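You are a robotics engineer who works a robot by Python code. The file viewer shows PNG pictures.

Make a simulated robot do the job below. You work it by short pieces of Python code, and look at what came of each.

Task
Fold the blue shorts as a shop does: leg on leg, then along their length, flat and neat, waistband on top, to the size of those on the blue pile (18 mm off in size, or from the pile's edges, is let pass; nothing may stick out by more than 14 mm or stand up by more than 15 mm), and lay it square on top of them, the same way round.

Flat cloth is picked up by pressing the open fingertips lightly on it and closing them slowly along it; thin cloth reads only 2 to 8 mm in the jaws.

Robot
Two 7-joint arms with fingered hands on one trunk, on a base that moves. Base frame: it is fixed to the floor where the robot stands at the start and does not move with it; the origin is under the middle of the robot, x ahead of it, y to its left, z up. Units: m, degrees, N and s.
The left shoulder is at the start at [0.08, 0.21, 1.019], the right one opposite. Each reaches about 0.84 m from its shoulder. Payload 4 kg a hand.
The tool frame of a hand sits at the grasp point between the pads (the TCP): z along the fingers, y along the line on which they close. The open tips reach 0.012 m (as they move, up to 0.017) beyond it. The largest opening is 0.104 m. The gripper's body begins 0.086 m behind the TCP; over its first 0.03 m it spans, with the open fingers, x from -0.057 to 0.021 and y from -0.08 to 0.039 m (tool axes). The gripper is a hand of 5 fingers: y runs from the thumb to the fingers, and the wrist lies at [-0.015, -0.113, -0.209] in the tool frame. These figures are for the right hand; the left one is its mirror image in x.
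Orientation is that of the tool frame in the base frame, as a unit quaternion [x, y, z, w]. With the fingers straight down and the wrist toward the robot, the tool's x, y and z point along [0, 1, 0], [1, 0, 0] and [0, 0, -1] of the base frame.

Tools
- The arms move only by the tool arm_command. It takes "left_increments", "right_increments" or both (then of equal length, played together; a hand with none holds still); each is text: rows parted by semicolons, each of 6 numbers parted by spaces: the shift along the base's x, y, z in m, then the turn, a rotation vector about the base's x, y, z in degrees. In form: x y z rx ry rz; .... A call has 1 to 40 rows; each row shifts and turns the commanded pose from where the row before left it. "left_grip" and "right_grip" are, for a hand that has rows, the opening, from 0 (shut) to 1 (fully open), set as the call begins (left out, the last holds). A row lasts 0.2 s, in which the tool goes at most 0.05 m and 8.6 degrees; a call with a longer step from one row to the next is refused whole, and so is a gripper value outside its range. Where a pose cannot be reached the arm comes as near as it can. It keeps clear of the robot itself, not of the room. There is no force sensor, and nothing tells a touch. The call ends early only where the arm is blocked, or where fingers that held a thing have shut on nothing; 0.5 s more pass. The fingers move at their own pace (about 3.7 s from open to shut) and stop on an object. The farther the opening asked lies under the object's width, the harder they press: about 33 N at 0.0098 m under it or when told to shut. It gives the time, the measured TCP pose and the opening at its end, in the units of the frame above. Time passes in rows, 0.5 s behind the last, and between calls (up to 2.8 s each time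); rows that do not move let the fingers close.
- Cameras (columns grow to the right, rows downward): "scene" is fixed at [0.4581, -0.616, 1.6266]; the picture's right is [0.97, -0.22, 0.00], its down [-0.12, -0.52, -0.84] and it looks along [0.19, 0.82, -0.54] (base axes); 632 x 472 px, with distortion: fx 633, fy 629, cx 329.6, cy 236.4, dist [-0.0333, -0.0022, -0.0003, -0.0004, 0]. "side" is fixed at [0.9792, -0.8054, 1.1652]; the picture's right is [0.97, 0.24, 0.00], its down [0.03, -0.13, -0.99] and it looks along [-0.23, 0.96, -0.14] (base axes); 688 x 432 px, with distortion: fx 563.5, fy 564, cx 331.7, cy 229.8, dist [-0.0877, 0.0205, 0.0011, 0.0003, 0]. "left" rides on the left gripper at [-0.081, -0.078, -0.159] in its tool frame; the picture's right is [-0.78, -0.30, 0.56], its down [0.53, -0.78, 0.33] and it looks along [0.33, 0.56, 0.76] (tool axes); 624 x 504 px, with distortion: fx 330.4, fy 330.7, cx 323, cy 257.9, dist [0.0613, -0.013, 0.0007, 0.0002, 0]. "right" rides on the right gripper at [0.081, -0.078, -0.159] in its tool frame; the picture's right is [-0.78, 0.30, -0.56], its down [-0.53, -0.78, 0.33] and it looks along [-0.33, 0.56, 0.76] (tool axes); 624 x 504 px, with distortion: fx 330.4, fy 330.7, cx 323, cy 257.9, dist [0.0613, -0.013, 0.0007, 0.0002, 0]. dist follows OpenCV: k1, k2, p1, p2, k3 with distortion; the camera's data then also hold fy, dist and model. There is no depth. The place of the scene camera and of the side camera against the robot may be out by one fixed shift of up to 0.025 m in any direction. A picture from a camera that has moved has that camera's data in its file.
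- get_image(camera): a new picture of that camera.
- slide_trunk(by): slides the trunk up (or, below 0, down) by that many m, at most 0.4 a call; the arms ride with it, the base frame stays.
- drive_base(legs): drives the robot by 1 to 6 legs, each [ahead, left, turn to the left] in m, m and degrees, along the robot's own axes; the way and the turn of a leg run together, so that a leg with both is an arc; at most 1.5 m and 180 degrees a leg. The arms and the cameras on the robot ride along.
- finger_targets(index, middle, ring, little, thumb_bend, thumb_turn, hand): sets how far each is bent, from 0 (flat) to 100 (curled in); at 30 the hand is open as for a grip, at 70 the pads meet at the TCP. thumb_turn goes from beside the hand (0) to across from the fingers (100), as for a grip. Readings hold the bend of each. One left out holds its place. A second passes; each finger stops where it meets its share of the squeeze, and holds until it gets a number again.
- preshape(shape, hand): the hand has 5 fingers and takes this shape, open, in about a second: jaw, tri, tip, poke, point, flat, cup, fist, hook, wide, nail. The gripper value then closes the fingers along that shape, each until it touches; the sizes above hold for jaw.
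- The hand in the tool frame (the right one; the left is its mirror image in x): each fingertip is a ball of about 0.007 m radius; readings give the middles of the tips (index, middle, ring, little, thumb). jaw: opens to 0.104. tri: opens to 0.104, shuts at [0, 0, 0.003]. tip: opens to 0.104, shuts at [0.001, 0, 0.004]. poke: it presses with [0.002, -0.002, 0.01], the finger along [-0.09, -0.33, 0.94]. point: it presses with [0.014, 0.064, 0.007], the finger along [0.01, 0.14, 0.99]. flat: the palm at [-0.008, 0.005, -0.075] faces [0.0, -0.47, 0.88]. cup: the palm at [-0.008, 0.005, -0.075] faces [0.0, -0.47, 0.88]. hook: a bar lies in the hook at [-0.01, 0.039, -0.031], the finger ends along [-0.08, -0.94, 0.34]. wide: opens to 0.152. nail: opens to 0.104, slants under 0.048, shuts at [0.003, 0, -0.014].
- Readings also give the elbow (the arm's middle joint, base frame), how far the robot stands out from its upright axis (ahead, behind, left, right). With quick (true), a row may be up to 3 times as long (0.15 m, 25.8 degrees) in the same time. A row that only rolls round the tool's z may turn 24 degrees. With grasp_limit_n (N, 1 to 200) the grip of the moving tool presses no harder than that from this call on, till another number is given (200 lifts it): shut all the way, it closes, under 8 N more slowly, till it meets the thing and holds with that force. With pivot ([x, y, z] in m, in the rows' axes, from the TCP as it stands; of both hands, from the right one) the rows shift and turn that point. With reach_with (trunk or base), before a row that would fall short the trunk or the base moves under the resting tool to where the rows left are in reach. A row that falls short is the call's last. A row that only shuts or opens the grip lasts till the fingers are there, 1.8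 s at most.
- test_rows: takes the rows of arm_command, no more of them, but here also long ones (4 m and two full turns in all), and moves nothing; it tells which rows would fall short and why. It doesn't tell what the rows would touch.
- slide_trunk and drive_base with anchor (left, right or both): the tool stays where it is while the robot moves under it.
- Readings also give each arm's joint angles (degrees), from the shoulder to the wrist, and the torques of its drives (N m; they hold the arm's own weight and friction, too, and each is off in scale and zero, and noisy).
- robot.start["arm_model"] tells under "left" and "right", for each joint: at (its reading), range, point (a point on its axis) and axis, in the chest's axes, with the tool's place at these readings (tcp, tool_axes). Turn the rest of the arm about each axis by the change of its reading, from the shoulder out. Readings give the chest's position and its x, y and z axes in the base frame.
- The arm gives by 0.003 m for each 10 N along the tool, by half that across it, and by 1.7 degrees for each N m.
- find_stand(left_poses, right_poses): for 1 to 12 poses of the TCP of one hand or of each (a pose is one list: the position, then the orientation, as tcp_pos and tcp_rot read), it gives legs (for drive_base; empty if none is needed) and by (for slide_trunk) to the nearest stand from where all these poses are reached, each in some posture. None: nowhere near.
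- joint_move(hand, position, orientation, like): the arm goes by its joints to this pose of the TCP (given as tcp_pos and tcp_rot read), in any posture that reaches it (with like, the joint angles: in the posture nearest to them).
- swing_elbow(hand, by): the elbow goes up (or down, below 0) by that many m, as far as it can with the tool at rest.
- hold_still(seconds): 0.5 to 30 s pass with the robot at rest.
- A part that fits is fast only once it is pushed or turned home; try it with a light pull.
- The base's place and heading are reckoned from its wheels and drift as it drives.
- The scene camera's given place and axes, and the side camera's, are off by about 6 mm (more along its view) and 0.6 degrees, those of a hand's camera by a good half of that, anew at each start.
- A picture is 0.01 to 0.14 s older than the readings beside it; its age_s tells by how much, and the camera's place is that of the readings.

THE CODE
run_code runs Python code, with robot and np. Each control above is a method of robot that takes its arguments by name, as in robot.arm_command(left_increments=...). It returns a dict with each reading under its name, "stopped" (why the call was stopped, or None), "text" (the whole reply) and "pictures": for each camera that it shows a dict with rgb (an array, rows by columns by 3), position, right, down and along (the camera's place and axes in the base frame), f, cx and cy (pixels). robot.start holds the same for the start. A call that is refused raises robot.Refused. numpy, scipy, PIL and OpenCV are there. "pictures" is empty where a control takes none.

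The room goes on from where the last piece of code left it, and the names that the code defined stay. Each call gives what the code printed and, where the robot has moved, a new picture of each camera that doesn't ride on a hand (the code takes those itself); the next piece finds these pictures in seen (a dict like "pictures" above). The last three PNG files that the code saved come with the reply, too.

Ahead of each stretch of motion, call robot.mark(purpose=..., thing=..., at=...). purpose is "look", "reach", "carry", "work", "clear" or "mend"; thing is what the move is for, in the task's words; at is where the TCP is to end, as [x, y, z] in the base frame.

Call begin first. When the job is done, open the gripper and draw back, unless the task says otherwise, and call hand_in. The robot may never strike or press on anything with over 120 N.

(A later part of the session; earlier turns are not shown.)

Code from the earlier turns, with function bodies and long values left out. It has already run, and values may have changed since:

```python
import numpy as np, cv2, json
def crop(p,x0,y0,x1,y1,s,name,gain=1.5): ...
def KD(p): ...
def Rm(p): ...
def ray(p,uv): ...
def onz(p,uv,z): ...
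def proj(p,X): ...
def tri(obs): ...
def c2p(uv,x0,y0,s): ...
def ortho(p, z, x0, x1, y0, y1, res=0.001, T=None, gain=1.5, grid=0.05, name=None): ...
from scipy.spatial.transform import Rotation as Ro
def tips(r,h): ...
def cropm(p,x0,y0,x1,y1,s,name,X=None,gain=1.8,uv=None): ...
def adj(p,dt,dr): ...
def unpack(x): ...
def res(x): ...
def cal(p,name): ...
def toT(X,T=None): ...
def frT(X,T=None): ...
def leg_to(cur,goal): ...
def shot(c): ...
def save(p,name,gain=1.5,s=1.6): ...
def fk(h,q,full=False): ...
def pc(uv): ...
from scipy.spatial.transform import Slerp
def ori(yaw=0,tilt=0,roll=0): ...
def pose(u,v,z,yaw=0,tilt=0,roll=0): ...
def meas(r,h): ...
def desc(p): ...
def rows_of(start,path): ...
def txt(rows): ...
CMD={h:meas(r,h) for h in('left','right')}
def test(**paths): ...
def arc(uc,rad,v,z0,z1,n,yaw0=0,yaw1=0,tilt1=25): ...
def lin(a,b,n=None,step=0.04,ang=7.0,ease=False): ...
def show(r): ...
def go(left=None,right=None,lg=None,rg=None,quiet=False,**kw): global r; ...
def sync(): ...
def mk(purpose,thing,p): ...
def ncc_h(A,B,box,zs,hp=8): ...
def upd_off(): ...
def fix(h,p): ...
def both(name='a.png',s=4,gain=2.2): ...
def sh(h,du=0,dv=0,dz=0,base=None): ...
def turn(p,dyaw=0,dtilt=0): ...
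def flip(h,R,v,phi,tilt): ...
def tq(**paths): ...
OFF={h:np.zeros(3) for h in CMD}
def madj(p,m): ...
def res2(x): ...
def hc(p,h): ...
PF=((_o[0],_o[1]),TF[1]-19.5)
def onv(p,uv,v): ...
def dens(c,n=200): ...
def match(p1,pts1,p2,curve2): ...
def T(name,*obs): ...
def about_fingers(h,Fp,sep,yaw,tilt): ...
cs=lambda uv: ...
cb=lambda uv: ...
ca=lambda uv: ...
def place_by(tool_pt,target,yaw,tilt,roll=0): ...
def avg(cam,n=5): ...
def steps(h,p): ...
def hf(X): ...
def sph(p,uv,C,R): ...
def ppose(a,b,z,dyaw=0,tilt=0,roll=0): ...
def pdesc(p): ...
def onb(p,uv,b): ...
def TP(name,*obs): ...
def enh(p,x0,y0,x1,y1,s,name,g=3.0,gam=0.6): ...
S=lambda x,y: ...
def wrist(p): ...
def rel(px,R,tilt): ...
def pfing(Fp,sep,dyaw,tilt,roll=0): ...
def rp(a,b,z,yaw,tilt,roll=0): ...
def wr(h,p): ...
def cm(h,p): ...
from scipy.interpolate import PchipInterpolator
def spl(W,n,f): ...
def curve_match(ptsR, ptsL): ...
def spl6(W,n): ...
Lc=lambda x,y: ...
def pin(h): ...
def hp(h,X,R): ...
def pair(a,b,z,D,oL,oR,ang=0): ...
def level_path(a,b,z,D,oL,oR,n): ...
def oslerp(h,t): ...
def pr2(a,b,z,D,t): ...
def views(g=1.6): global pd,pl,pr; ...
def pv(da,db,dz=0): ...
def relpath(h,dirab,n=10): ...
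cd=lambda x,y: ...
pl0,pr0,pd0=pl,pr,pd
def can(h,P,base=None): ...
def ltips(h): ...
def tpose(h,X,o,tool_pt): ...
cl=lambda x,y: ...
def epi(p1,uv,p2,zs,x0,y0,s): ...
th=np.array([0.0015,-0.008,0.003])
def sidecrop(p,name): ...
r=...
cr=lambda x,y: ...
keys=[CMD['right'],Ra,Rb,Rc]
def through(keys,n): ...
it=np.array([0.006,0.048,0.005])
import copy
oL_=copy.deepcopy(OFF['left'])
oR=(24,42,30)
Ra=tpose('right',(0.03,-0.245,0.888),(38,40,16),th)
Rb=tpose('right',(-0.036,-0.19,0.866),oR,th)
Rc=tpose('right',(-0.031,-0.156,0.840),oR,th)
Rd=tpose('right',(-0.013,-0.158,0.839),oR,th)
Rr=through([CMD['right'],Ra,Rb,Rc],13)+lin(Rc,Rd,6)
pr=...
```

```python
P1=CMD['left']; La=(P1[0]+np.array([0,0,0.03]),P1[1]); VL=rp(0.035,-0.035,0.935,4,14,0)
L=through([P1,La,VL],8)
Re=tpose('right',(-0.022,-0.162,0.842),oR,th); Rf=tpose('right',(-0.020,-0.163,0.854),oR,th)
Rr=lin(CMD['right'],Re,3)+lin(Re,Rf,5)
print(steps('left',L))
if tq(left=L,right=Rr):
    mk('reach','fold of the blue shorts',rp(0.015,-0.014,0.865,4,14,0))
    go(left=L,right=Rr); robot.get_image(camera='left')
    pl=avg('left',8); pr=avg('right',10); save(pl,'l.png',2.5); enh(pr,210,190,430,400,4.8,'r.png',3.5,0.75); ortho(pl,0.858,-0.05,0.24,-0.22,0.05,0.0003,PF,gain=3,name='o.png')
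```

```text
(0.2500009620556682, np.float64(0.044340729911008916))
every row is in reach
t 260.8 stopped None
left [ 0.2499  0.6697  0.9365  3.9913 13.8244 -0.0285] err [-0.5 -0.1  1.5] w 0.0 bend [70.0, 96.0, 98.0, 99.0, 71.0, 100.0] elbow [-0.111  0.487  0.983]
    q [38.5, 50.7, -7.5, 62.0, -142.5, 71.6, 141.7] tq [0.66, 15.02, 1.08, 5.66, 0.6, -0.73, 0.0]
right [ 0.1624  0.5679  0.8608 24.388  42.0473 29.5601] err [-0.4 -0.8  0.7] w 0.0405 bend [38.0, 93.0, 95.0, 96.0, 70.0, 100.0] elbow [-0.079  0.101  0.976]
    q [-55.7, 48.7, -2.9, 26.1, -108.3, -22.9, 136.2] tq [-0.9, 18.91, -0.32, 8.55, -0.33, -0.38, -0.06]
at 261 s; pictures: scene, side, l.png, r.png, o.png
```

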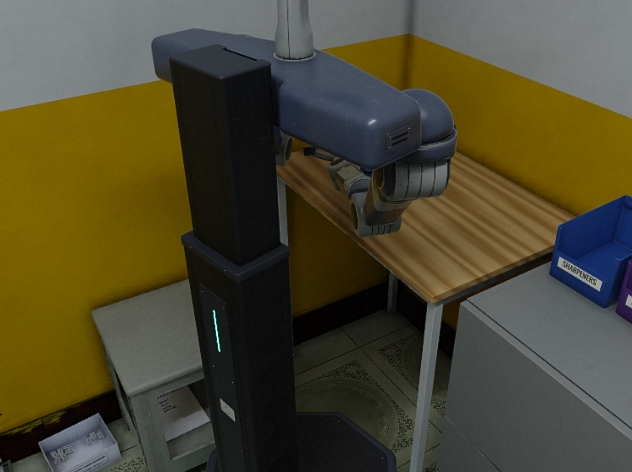

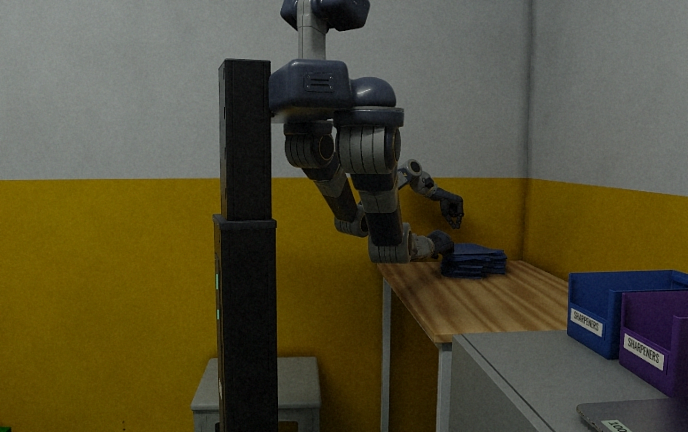

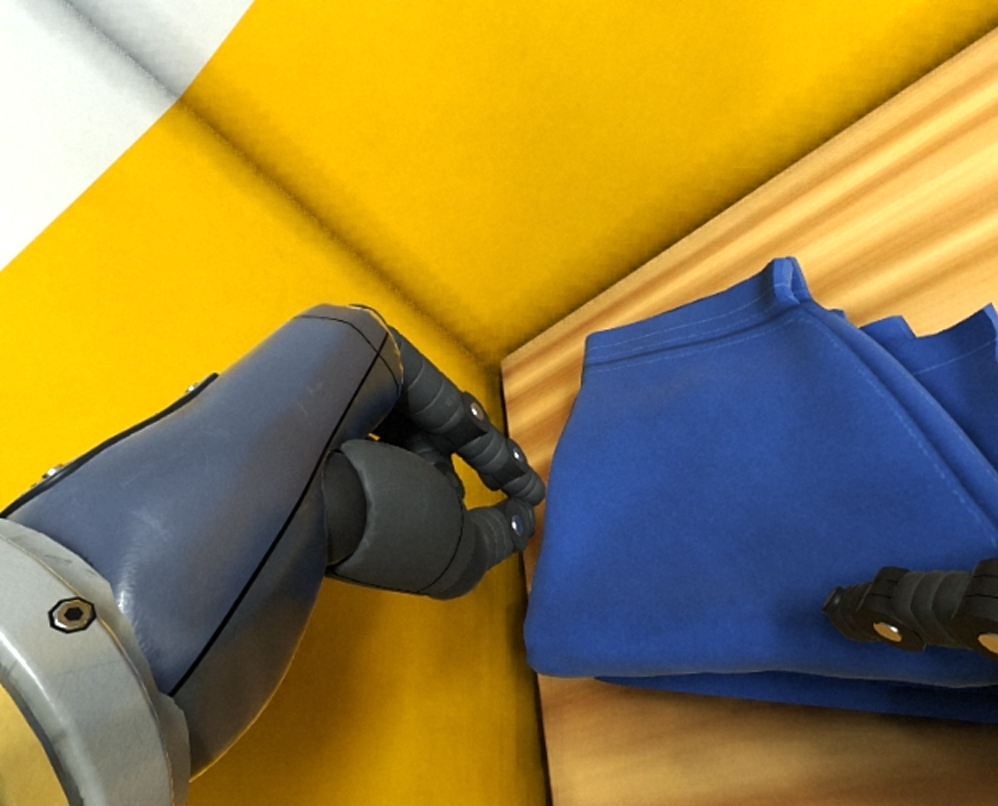

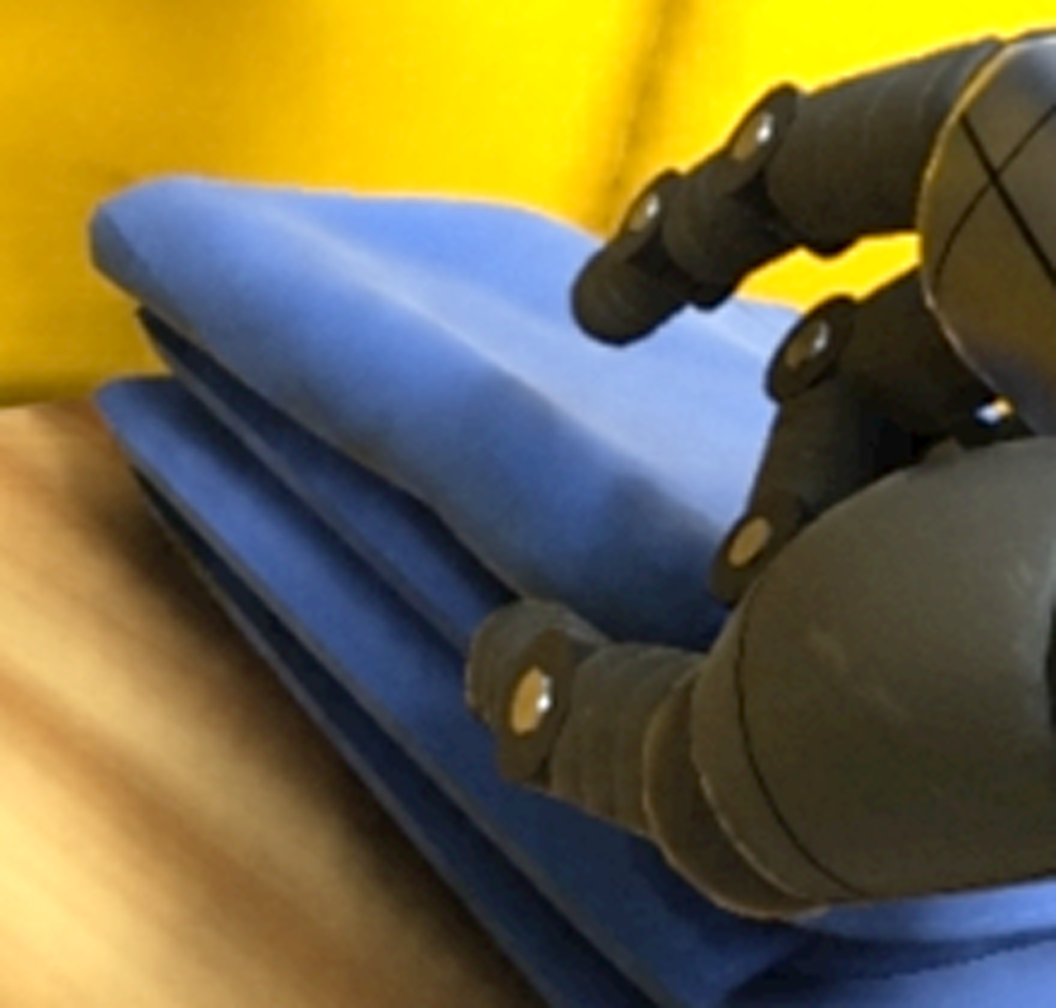

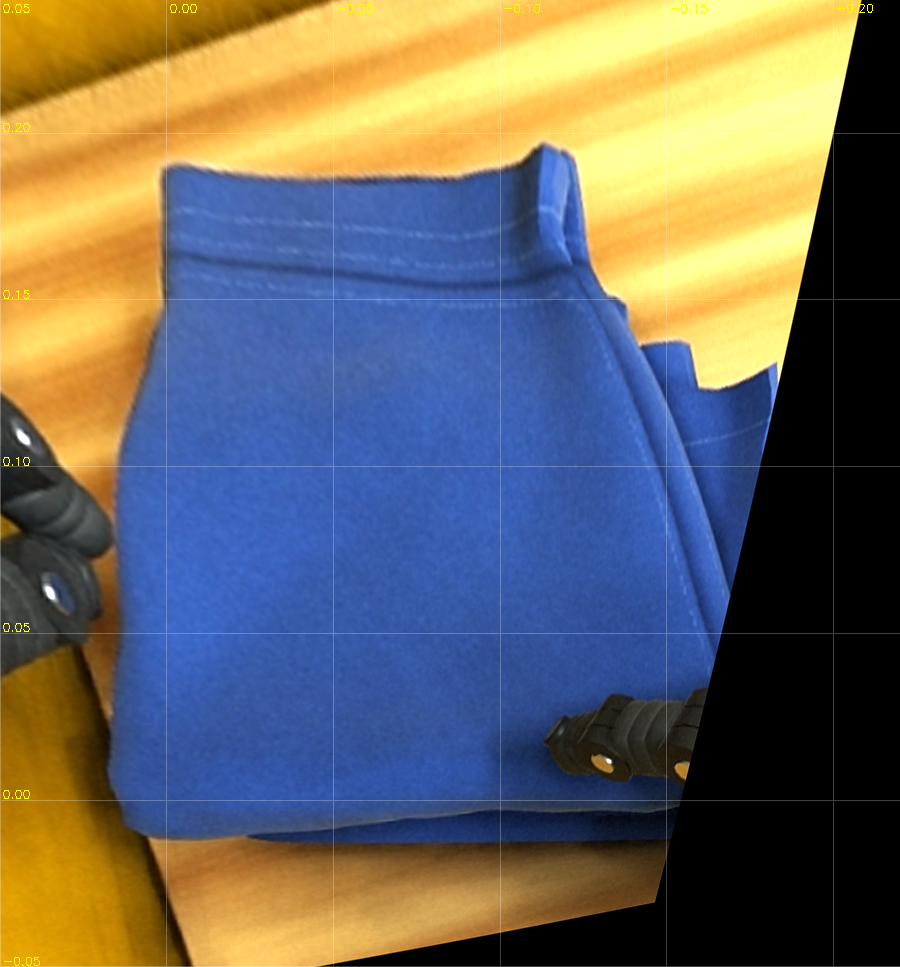

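```python
print('old top FC',np.round(toT([0.9039,1.08,0.841],PF),4), 'old 2nd FC',np.round(toT(onz(pr0,c2p((60,238),140,215,4.4),0.826)[0],PF),4))
cr=lambda x,y:(pr,c2p((x,y),210,190,4.8))
for z in (0.834,0.838,0.841): print('top FC',z,np.round(toT(onz(*cr(137,312),z)[0],PF),4))
for z in (0.822,0.826): print('2nd FC',z,np.round(toT(onz(*cr(97,398),z)[0],PF),4))
for q in((200,385),(300,475),(400,565),(455,625)): print('top edge',np.round(toT(onz(*cr(*q),0.838)[0],PF),4))
for q in((200,505),(300,605),(450,750)): print('2nd edge',np.round(toT(onz(*cr(*q),0.8235)[0],PF),4))
enh(pl,470,140,624,260,6.5,'l.png',3,0.75); enh(pr,220,220,290,300,13,'r.png',5,0.7)
pd=avg('side',8); sidecrop(pd,'d.png')
```

```text
old top FC [ 0.0015 -0.008   0.841 ] old 2nd FC [-0.0069 -0.0079  0.826 ]
top FC 0.834 [0.0132 0.0245 0.834 ]
top FC 0.838 [0.0074 0.0128 0.838 ]
top FC 0.841 [0.0031 0.004  0.841 ]
2nd FC 0.822 [-0.002   0.0028  0.822 ]
2nd FC 0.826 [-0.0067 -0.007   0.826 ]
top edge [ 0.0032 -0.0283  0.838 ]
top edge [ 0.0035 -0.0692  0.838 ]
top edge [ 0.0039 -0.1029  0.838 ]
top edge [ 0.0021 -0.1219  0.838 ]
2nd edge [-0.0037 -0.0509  0.8235]
2nd edge [-0.0029 -0.0886  0.8235]
2nd edge [-0.001  -0.1322  0.8235]
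at 261 s; pictures: l.png, r.png, d.png
```

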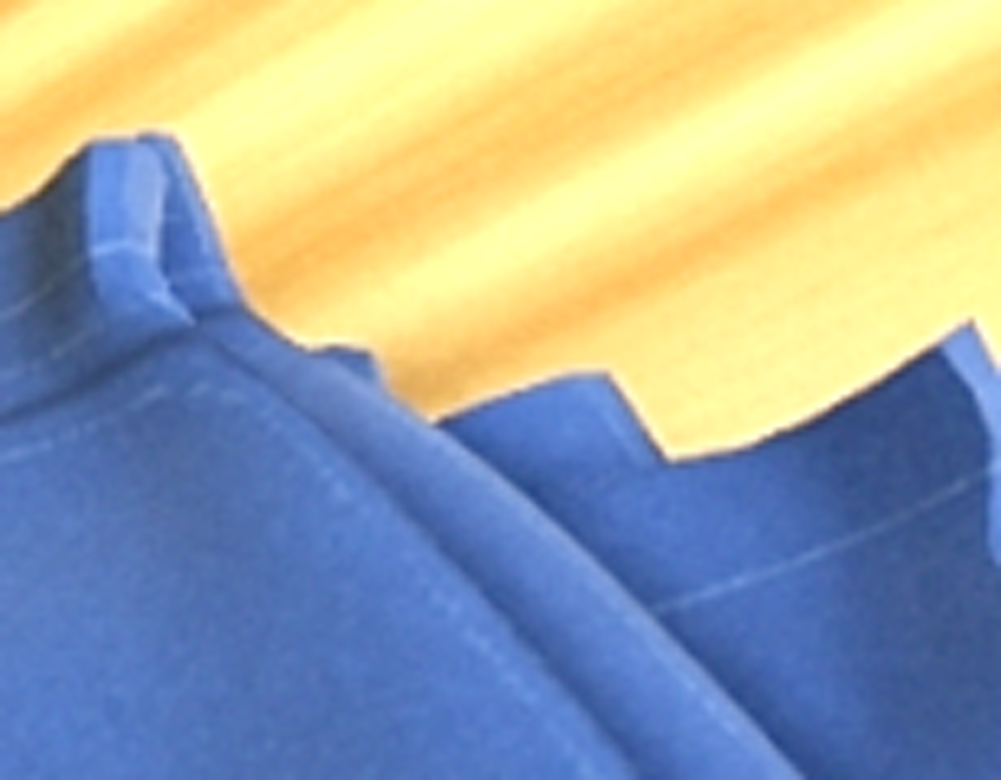

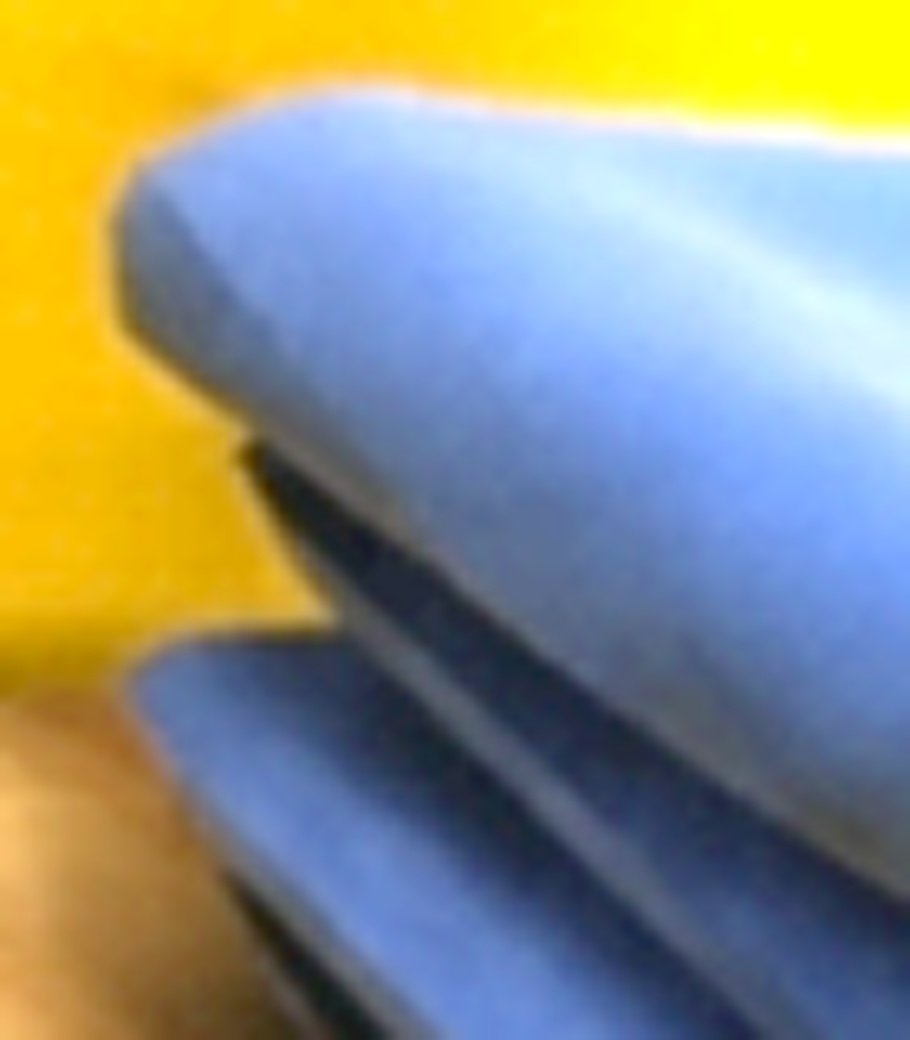

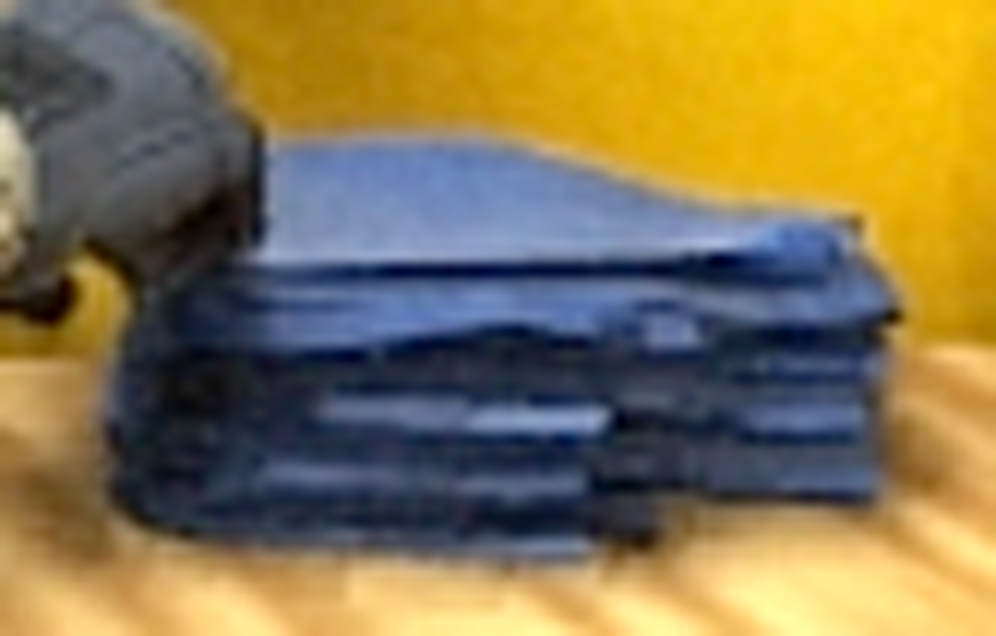

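```python
for o in((-12,0,0),(-12,-5,0),(-12,-8,0),(-5,-5,0),(-12,-5,8),(-12,-5,-8)):
    print(o,can('left',rp(0.125,-0.155,0.858,*o)),can('left',rp(0.105,-0.185,0.862,*o)),can('left',rp(0.125,-0.155,0.91,*o)))
```

```text
(-12, 0, 0) True True True
(-12, -5, 0) True True True
(-12, -8, 0) True True True
(-5, -5, 0) True True True
(-12, -5, 8) True True True
(-12, -5, -8) True True True
at 261 s; pictures: scene, side
```

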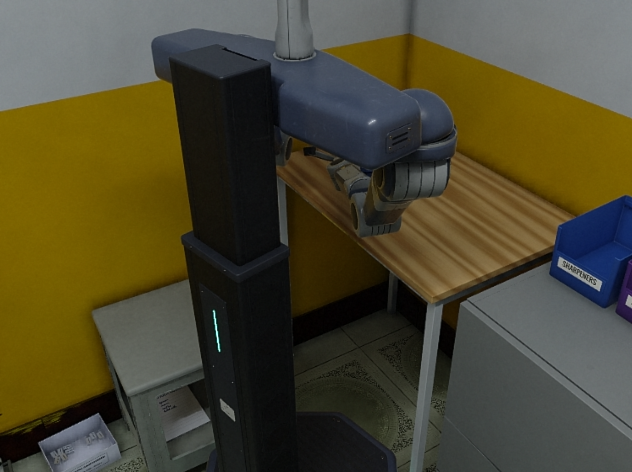

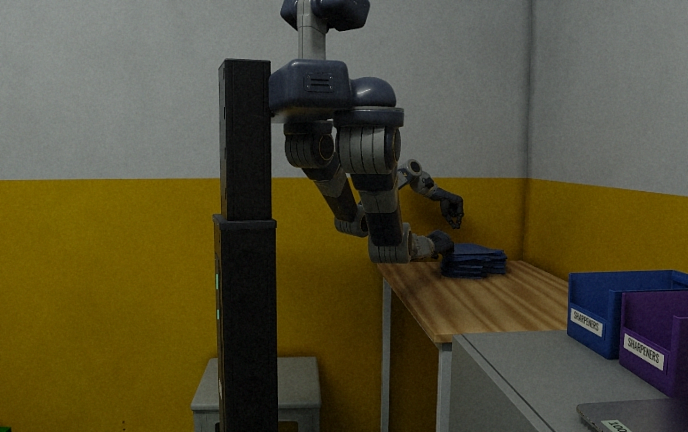

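```python
upd_off()
oL=(-12,-5,0)
VR=rp(0.085,-0.315,0.918,43,40,8); P0=CMD['right']
Rr=through([P0,(P0[0]+pv(-0.012,-0.04,0.03),P0[1]),rp(0.02,-0.275,0.912,36,41,16),VR],12)
VL=fix('left',rp(0.122,-0.148,0.897,*oL))
L=[CMD['left']]*3+through([CMD['left'],rp(0.085,-0.085,0.925,-4,4,0),VL],11)
print(steps('left',L),steps('right',Rr),np.round(cm('left',VL),3),np.round(cm('right',VR),3))
if tq(left=L,right=Rr):
    mk('reach','hems of the blue shorts',rp(0.122,-0.154,0.858,*oL))
    go(left=L,right=Rr,lg=0.42); robot.get_image(camera='left')
    print(np.round([toT(x,PF) for x in tips(r,'left')[[0,4]]],4),np.round(ltips('left')[[0,4]],4))
    pl=avg('left',8); pr=avg('right',12); save(pl,'l.png',2.5); save(pr,'r.png',2.5); ortho(pl,0.853,0.04,0.22,-0.24,-0.08,0.0002,PF,gain=3.2,name='o.png')
```

```text
(2.3272632319892366, np.float64(0.015355863134148013)) (2.7150906470965293, np.float64(0.026282596177028654)) [0.216 0.468 1.061] [0.041 0.317 0.997]
Traceback (most recent call last):
  File "code190", line 8, in <module>
    if tq(left=L,right=Rr):
       ~~^^^^^^^^^^^^^^^^^
  File "code29", line 4, in tq
    t=robot.test_rows(**kw);s='\n'.join(l for l in t['text'].split('\n') if 'fingertips' not in l);print(s);return 'every row' in s
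Refused: give rows for one hand, or as many for the one as for the other
at 261 s; pictures: none, as the robot has not moved
```

```python
Rr=Rr+[Rr[-1]]*(len(L)-len(Rr))
if tq(left=L,right=Rr):
    mk('reach','hems of the blue shorts',rp(0.122,-0.154,0.858,*oL))
    go(left=L,right=Rr,lg=0.42); robot.get_image(camera='left')
    print(np.round([toT(x,PF) for x in tips(r,'left')[[0,4]]],4),np.round(ltips('left')[[0,4]],4))
    pl=avg('left',8); pr=avg('right',12); save(pl,'l.png',2.5); save(pr,'r.png',2.5); ortho(pl,0.853,0.04,0.22,-0.24,-0.08,0.0002,PF,gain=3.2,name='o.png')
```

```text
every row is in reach
t 264.1 stopped None
left [  0.2938   0.5338   0.8978 -12.1105  -5.1232  -0.1157] err [-1.3 -0.6  2.3] w 0.044 bend [53.0, 93.0, 95.0, 96.0, 54.0, 100.0] elbow [-0.058  0.462  1.009]
    q [24.2, 56.8, -16.1, 52.5, -148.0, 80.9, 146.4] tq [0.82, 15.74, 1.41, 5.44, 0.44, -0.55, -0.03]
right [ 0.2028  0.3875  0.9192 43.2527 39.8624  7.6336] err [-1.2 -1.7  1.2] w 0.0405 bend [38.0, 93.0, 95.0, 96.0, 70.0, 100.0] elbow [-0.103 -0.019  0.904]
    q [-40.3, 22.3, 0.0, 83.5, -5.9, -28.6, 11.7] tq [-0.77, 13.7, -0.48, 7.54, -0.05, 0.84, 0.05]
[[ 0.15   -0.1446  0.8917]
 [ 0.0915 -0.1522  0.8973]] [[ 0.0004  0.0293  0.0035]
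 [ 0.0004 -0.0299  0.0032]]
at 264 s; pictures: scene, side, l.png, r.png, o.png
```

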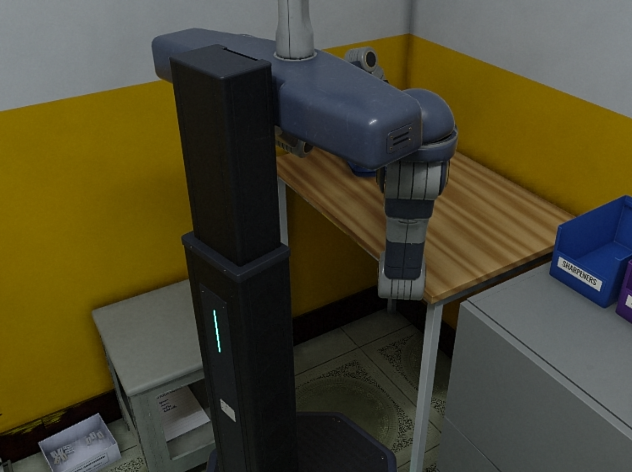

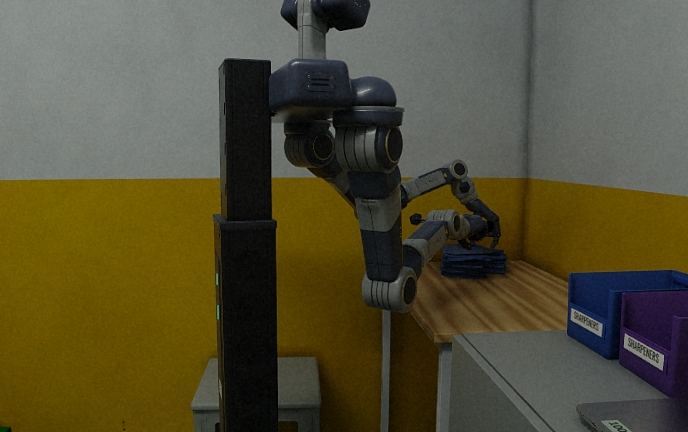

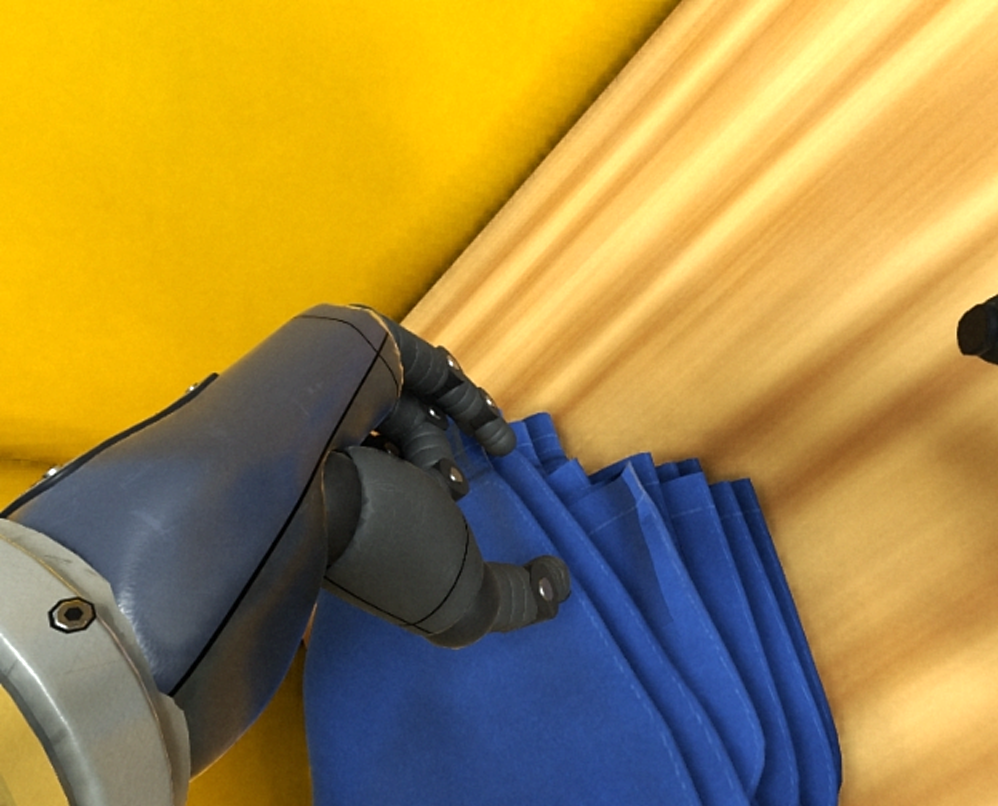

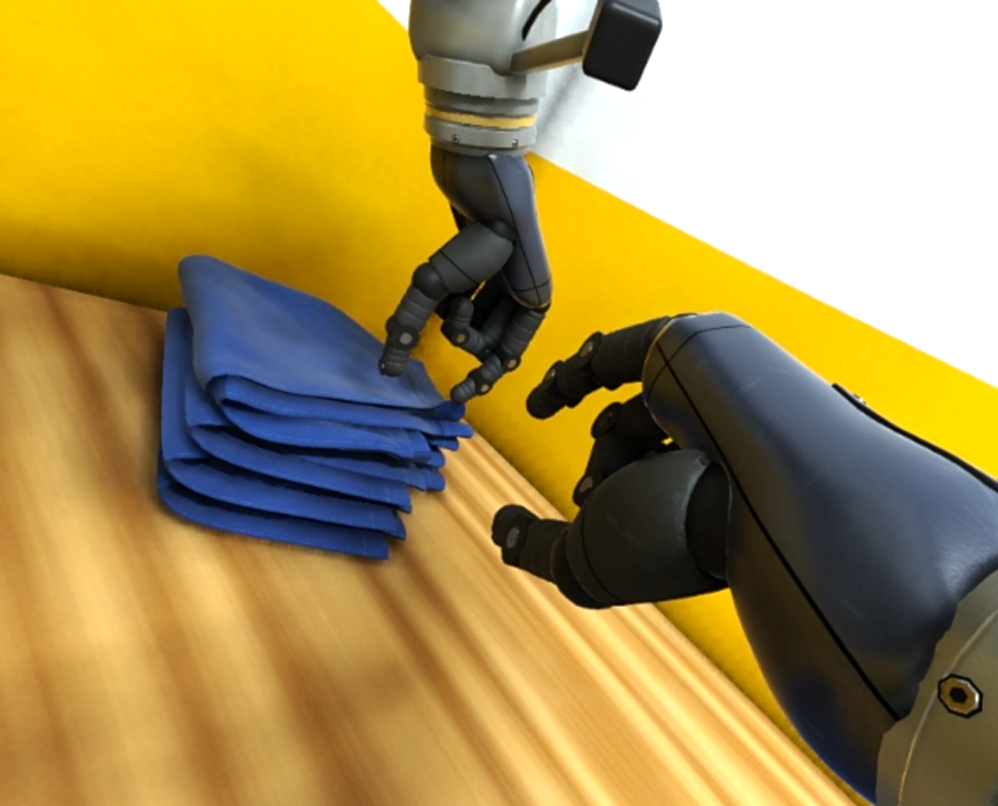

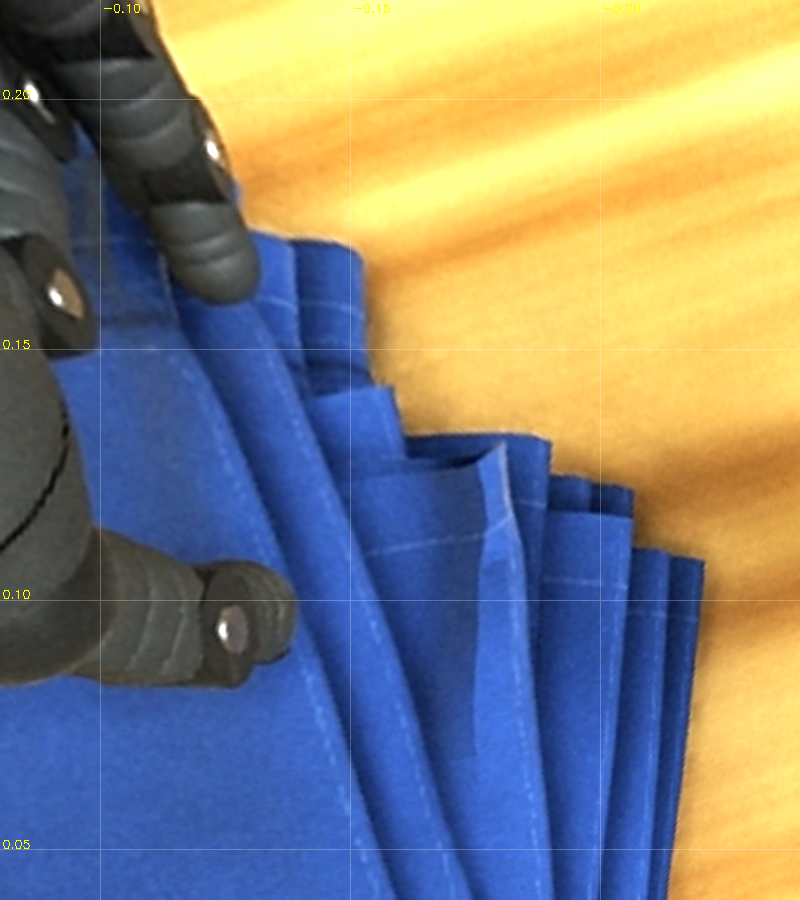

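```python
upd_off()
oL=(-11,-5,0); tT=np.array([0.0004,-0.0299,0.003])
L1=tpose('left',(0.098,-0.160,0.872),oL,tT); L2=tpose('left',(0.098,-0.160,0.8555),oL,tT)
L=lin(CMD['left'],L1,3)+lin(L1,L2,4,ease=True)
if tq(left=L):
    go(left=L); robot.get_image(camera='left')
    print(np.round([toT(x,PF) for x in tips(r,'left')[[0,4]]],4))
    pl=avg('left',8); pr=avg('right',12); enh(pl,260,230,440,430,5,'l.png',4,0.75); enh(pr,215,225,315,315,10,'r.png',4,0.75)
```

```text
every row is in reach
t 265.9 stopped None
left [  0.2985   0.5249   0.8583 -11.1444  -4.8088  -0.2554] err [-0.1 -0.6  4.7] w 0.044 bend [53.0, 93.0, 95.0, 96.0, 54.0, 100.0] elbow [-0.064  0.453  0.996]
    q [23.2, 53.6, -16.8, 50.1, -148.5, 75.0, 146.2] tq [-0.1, 12.63, 0.81, 4.11, 0.12, -0.2, -0.05]
right [ 0.2022  0.3874  0.9195 43.2527 39.8624  7.6336] err [-1.7 -1.8  1.5] w 0.0405 bend [38.0, 93.0, 95.0, 96.0, 70.0, 100.0] elbow [-0.103 -0.019  0.904]
    q [-40.3, 22.3, 0.0, 83.4, -5.9, -28.5, 11.7] tq [-0.37, 13.59, -0.63, 7.94, -0.04, 0.89, -0.11]
[[ 0.1574 -0.1509  0.8524]
 [ 0.099  -0.1595  0.8576]]
at 266 s; pictures: scene, side, l.png, r.png
```

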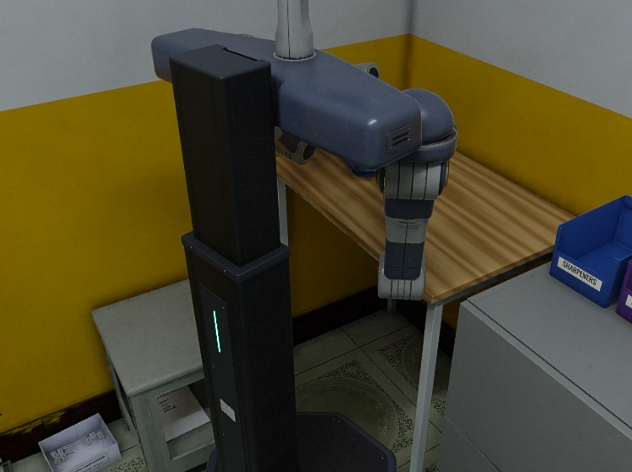

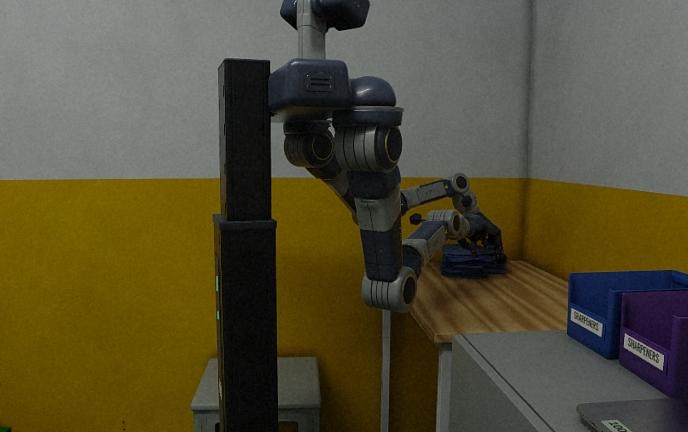

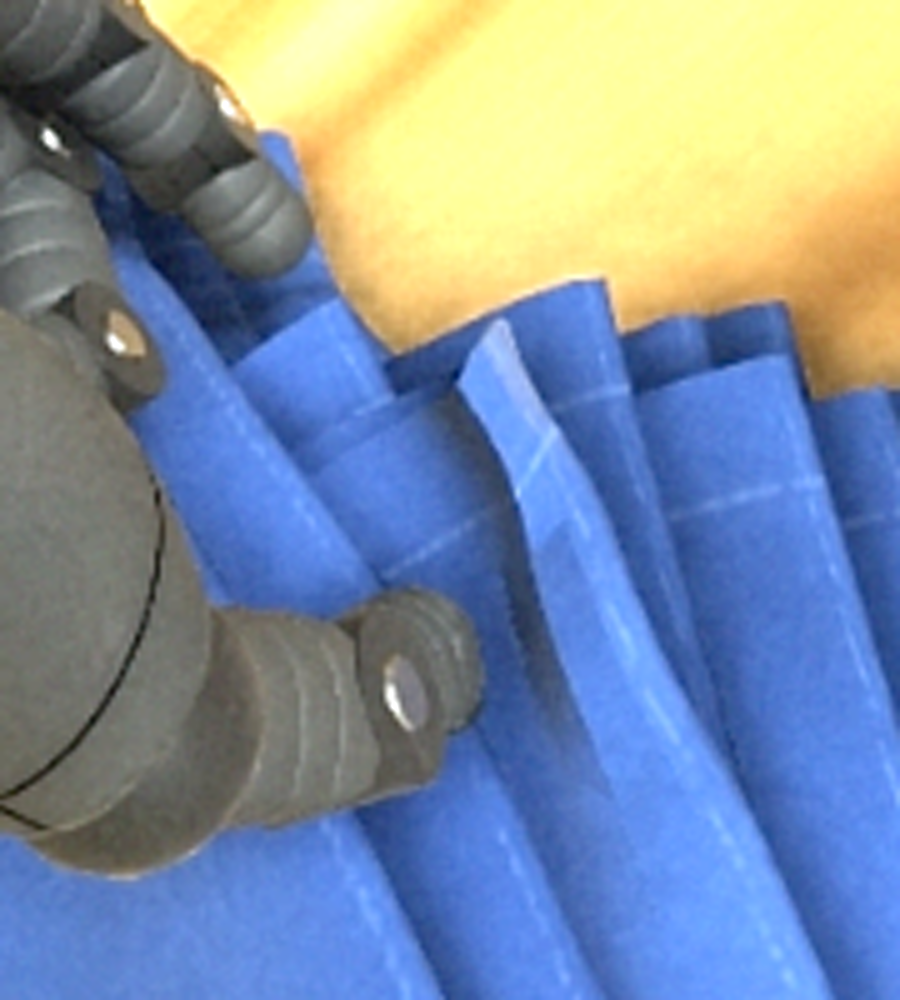

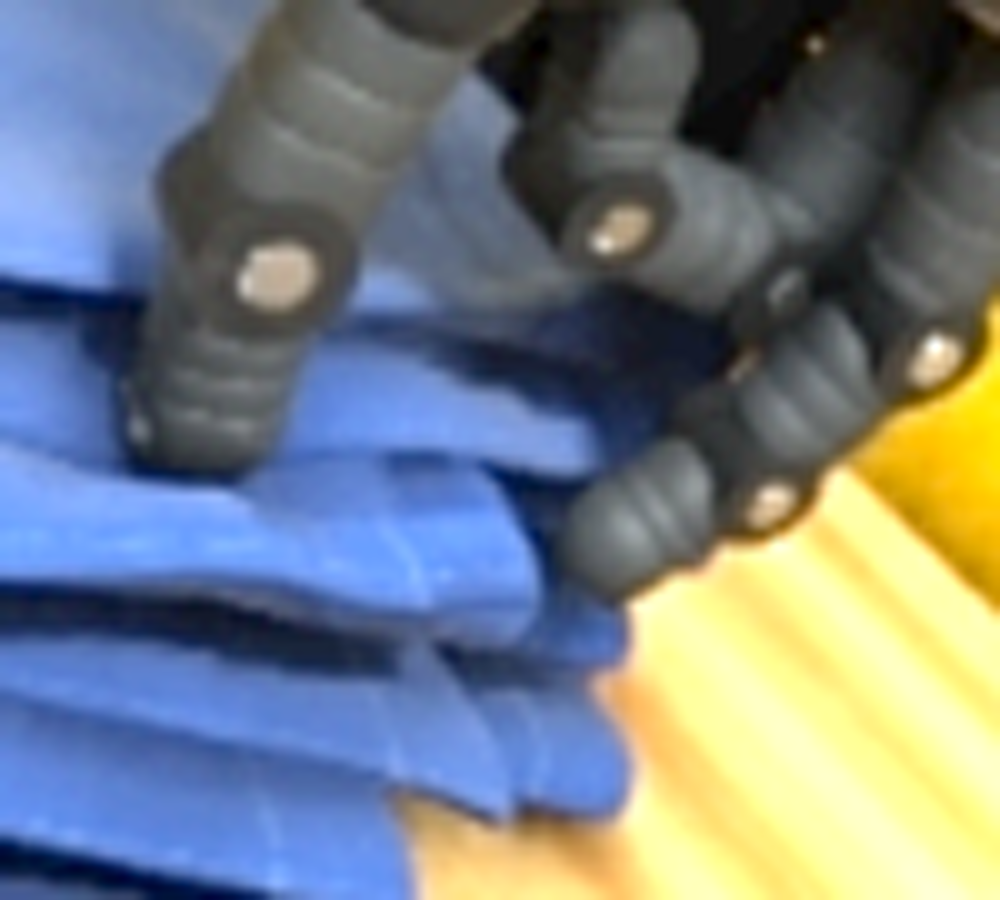

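```python
L=[]
for k in range(1,11):
    dist=max(0.019,0.0592-0.0056*k)
    L.append(tpose('left',(0.0985,-0.1595,0.8552),oL,np.array([0.0004,-dist/2,0.003])))
mk('work','hems of the blue shorts',L[-1])
go(left=L,lg=0.0,grasp_limit_n=10); robot.get_image(camera='left')
tp=tips(r,'left'); print(np.round([toT(x,PF) for x in tp[[0,4]]],4),np.linalg.norm(tp[0]-tp[4]))
pl=avg('left',8); pr=avg('right',12); enh(pl,260,230,440,430,5,'l.png',4,0.75); enh(pr,215,225,315,315,10,'r.png',4,0.75)
```

```text
t 268.3 stopped None
left [  0.28     0.5288   0.8601 -11.1376  -4.7982  -0.0933] err [ 0.7 -0.8  5. ] w 0.0 bend [69.0, 95.0, 98.0, 99.0, 69.0, 100.0] elbow [-0.078  0.454  0.985]
    q [25.4, 50.7, -17.0, 55.7, -148.5, 77.8, 146.2] tq [1.27, 11.2, 0.85, 4.17, -0.37, 0.02, -0.06]
right [ 0.2028  0.3875  0.9193 43.2527 39.8624  7.6336] err [-1.2 -1.7  1.3] w 0.0405 bend [38.0, 93.0, 95.0, 96.0, 70.0, 100.0] elbow [-0.102 -0.019  0.904]
    q [-40.3, 22.4, 0.0, 83.4, -5.9, -28.5, 11.7] tq [-0.68, 13.14, -0.36, 8.34, -0.07, 0.85, -0.05]
[[ 0.1136 -0.1601  0.8558]
 [ 0.0982 -0.1595  0.857 ]] 0.015376280434487365
at 268 s; pictures: scene, side, l.png, r.png
```

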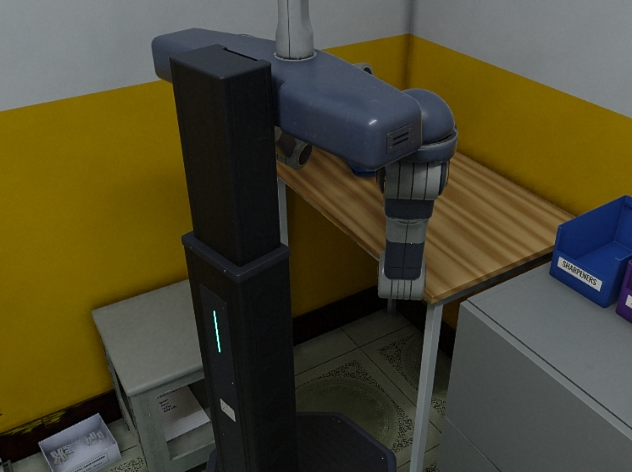

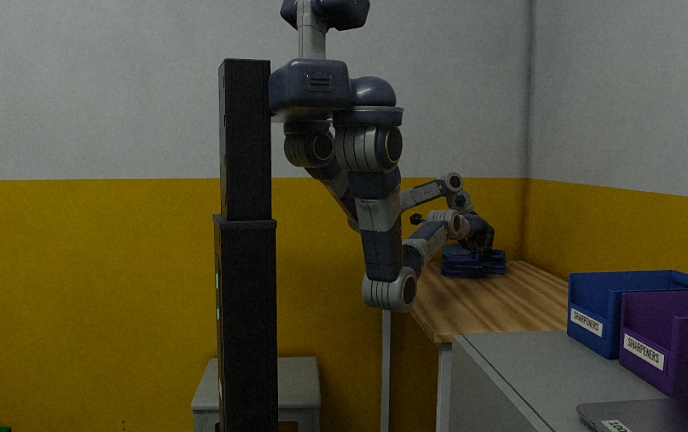

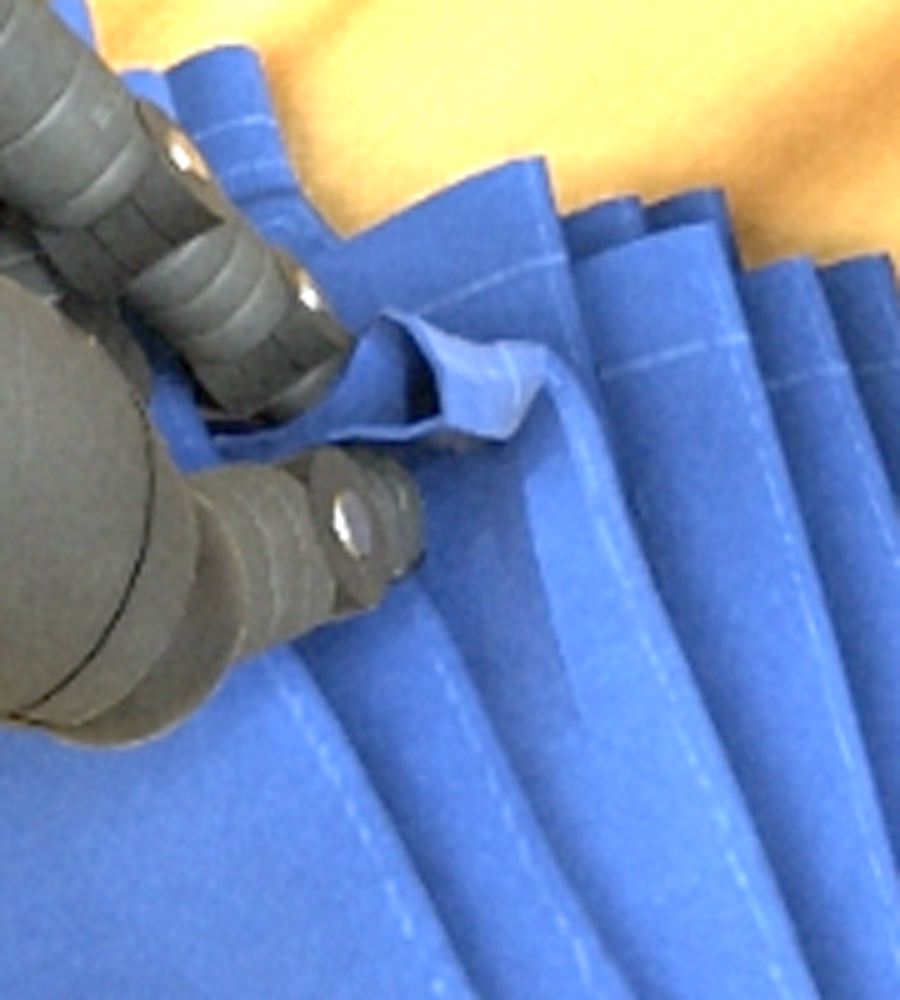

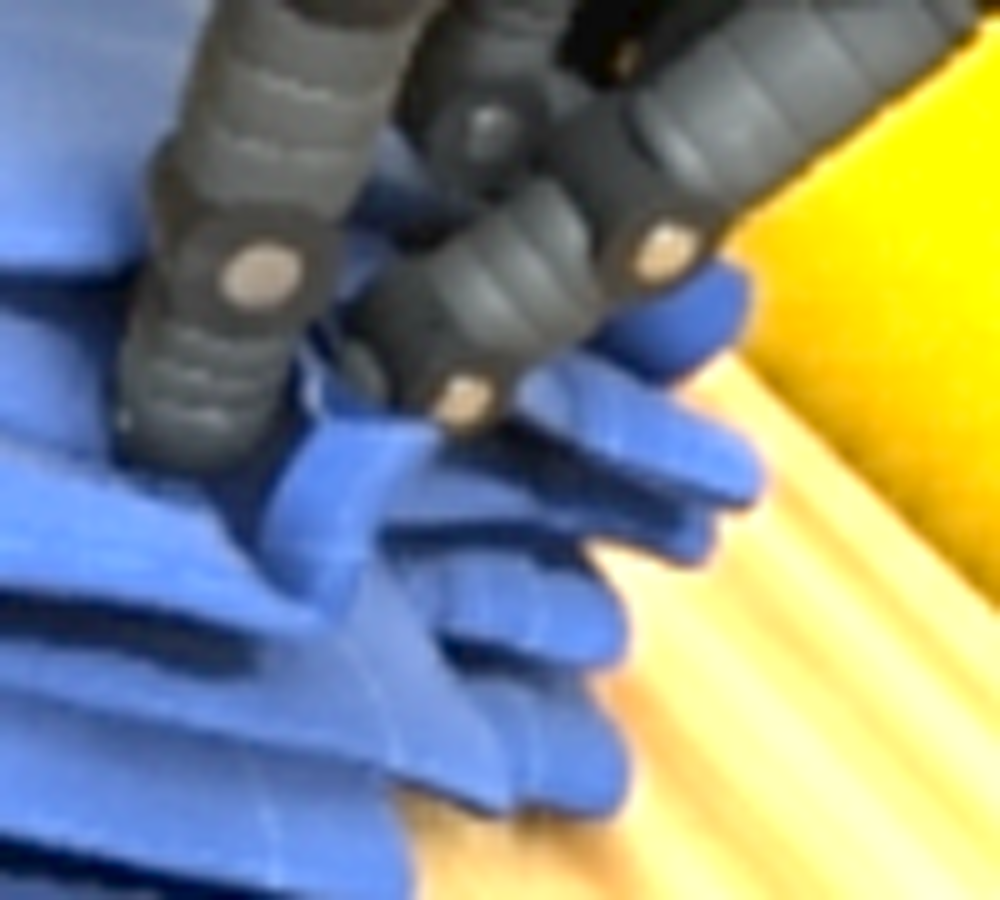

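```python
P0=CMD['left']
L=[(P0[0]+pv(da,db,dz),P0[1]) for da,db,dz in((0,0,0.004),(0.002,0,0.009),(0.005,0,0.015),(0.007,0,0.020))]
go(left=L); robot.get_image(camera='left')
tp=tips(r,'left'); print(np.round([toT(x,PF) for x in tp[[0,4]]],4),np.linalg.norm(tp[0]-tp[4]))
pl=avg('left',8); pr=avg('right',20); enh(pl,260,230,440,430,5,'l.png',4,0.75); enh(pr,205,215,305,305,10,'r.png',4.5,0.7)
```

```text
t 269.6 stopped None
left [  0.2845   0.5271   0.8764 -11.31    -5.0563  -0.3278] err [-1.5 -0.2  1.3] w 0.0 bend [69.0, 100.0, 100.0, 100.0, 70.0, 100.0] elbow [-0.07   0.457  0.992]
    q [24.8, 52.8, -17.1, 55.6, -148.5, 79.6, 147.5] tq [0.09, 15.26, 1.47, 5.73, 0.49, -0.75, 0.02]
right [ 0.2027  0.3878  0.9193 43.2527 39.8624  7.6336] err [-1.3 -1.4  1.3] w 0.0405 bend [38.0, 93.0, 95.0, 96.0, 70.0, 100.0] elbow [-0.103 -0.019  0.904]
    q [-40.3, 22.3, 0.0, 83.5, -5.9, -28.6, 11.7] tq [-0.54, 12.74, -0.03, 7.95, -0.02, 0.86, 0.02]
[[ 0.1173 -0.1604  0.8719]
 [ 0.1026 -0.1591  0.8737]] 0.014901677757890334
at 270 s; pictures: scene, side, l.png, r.png
```

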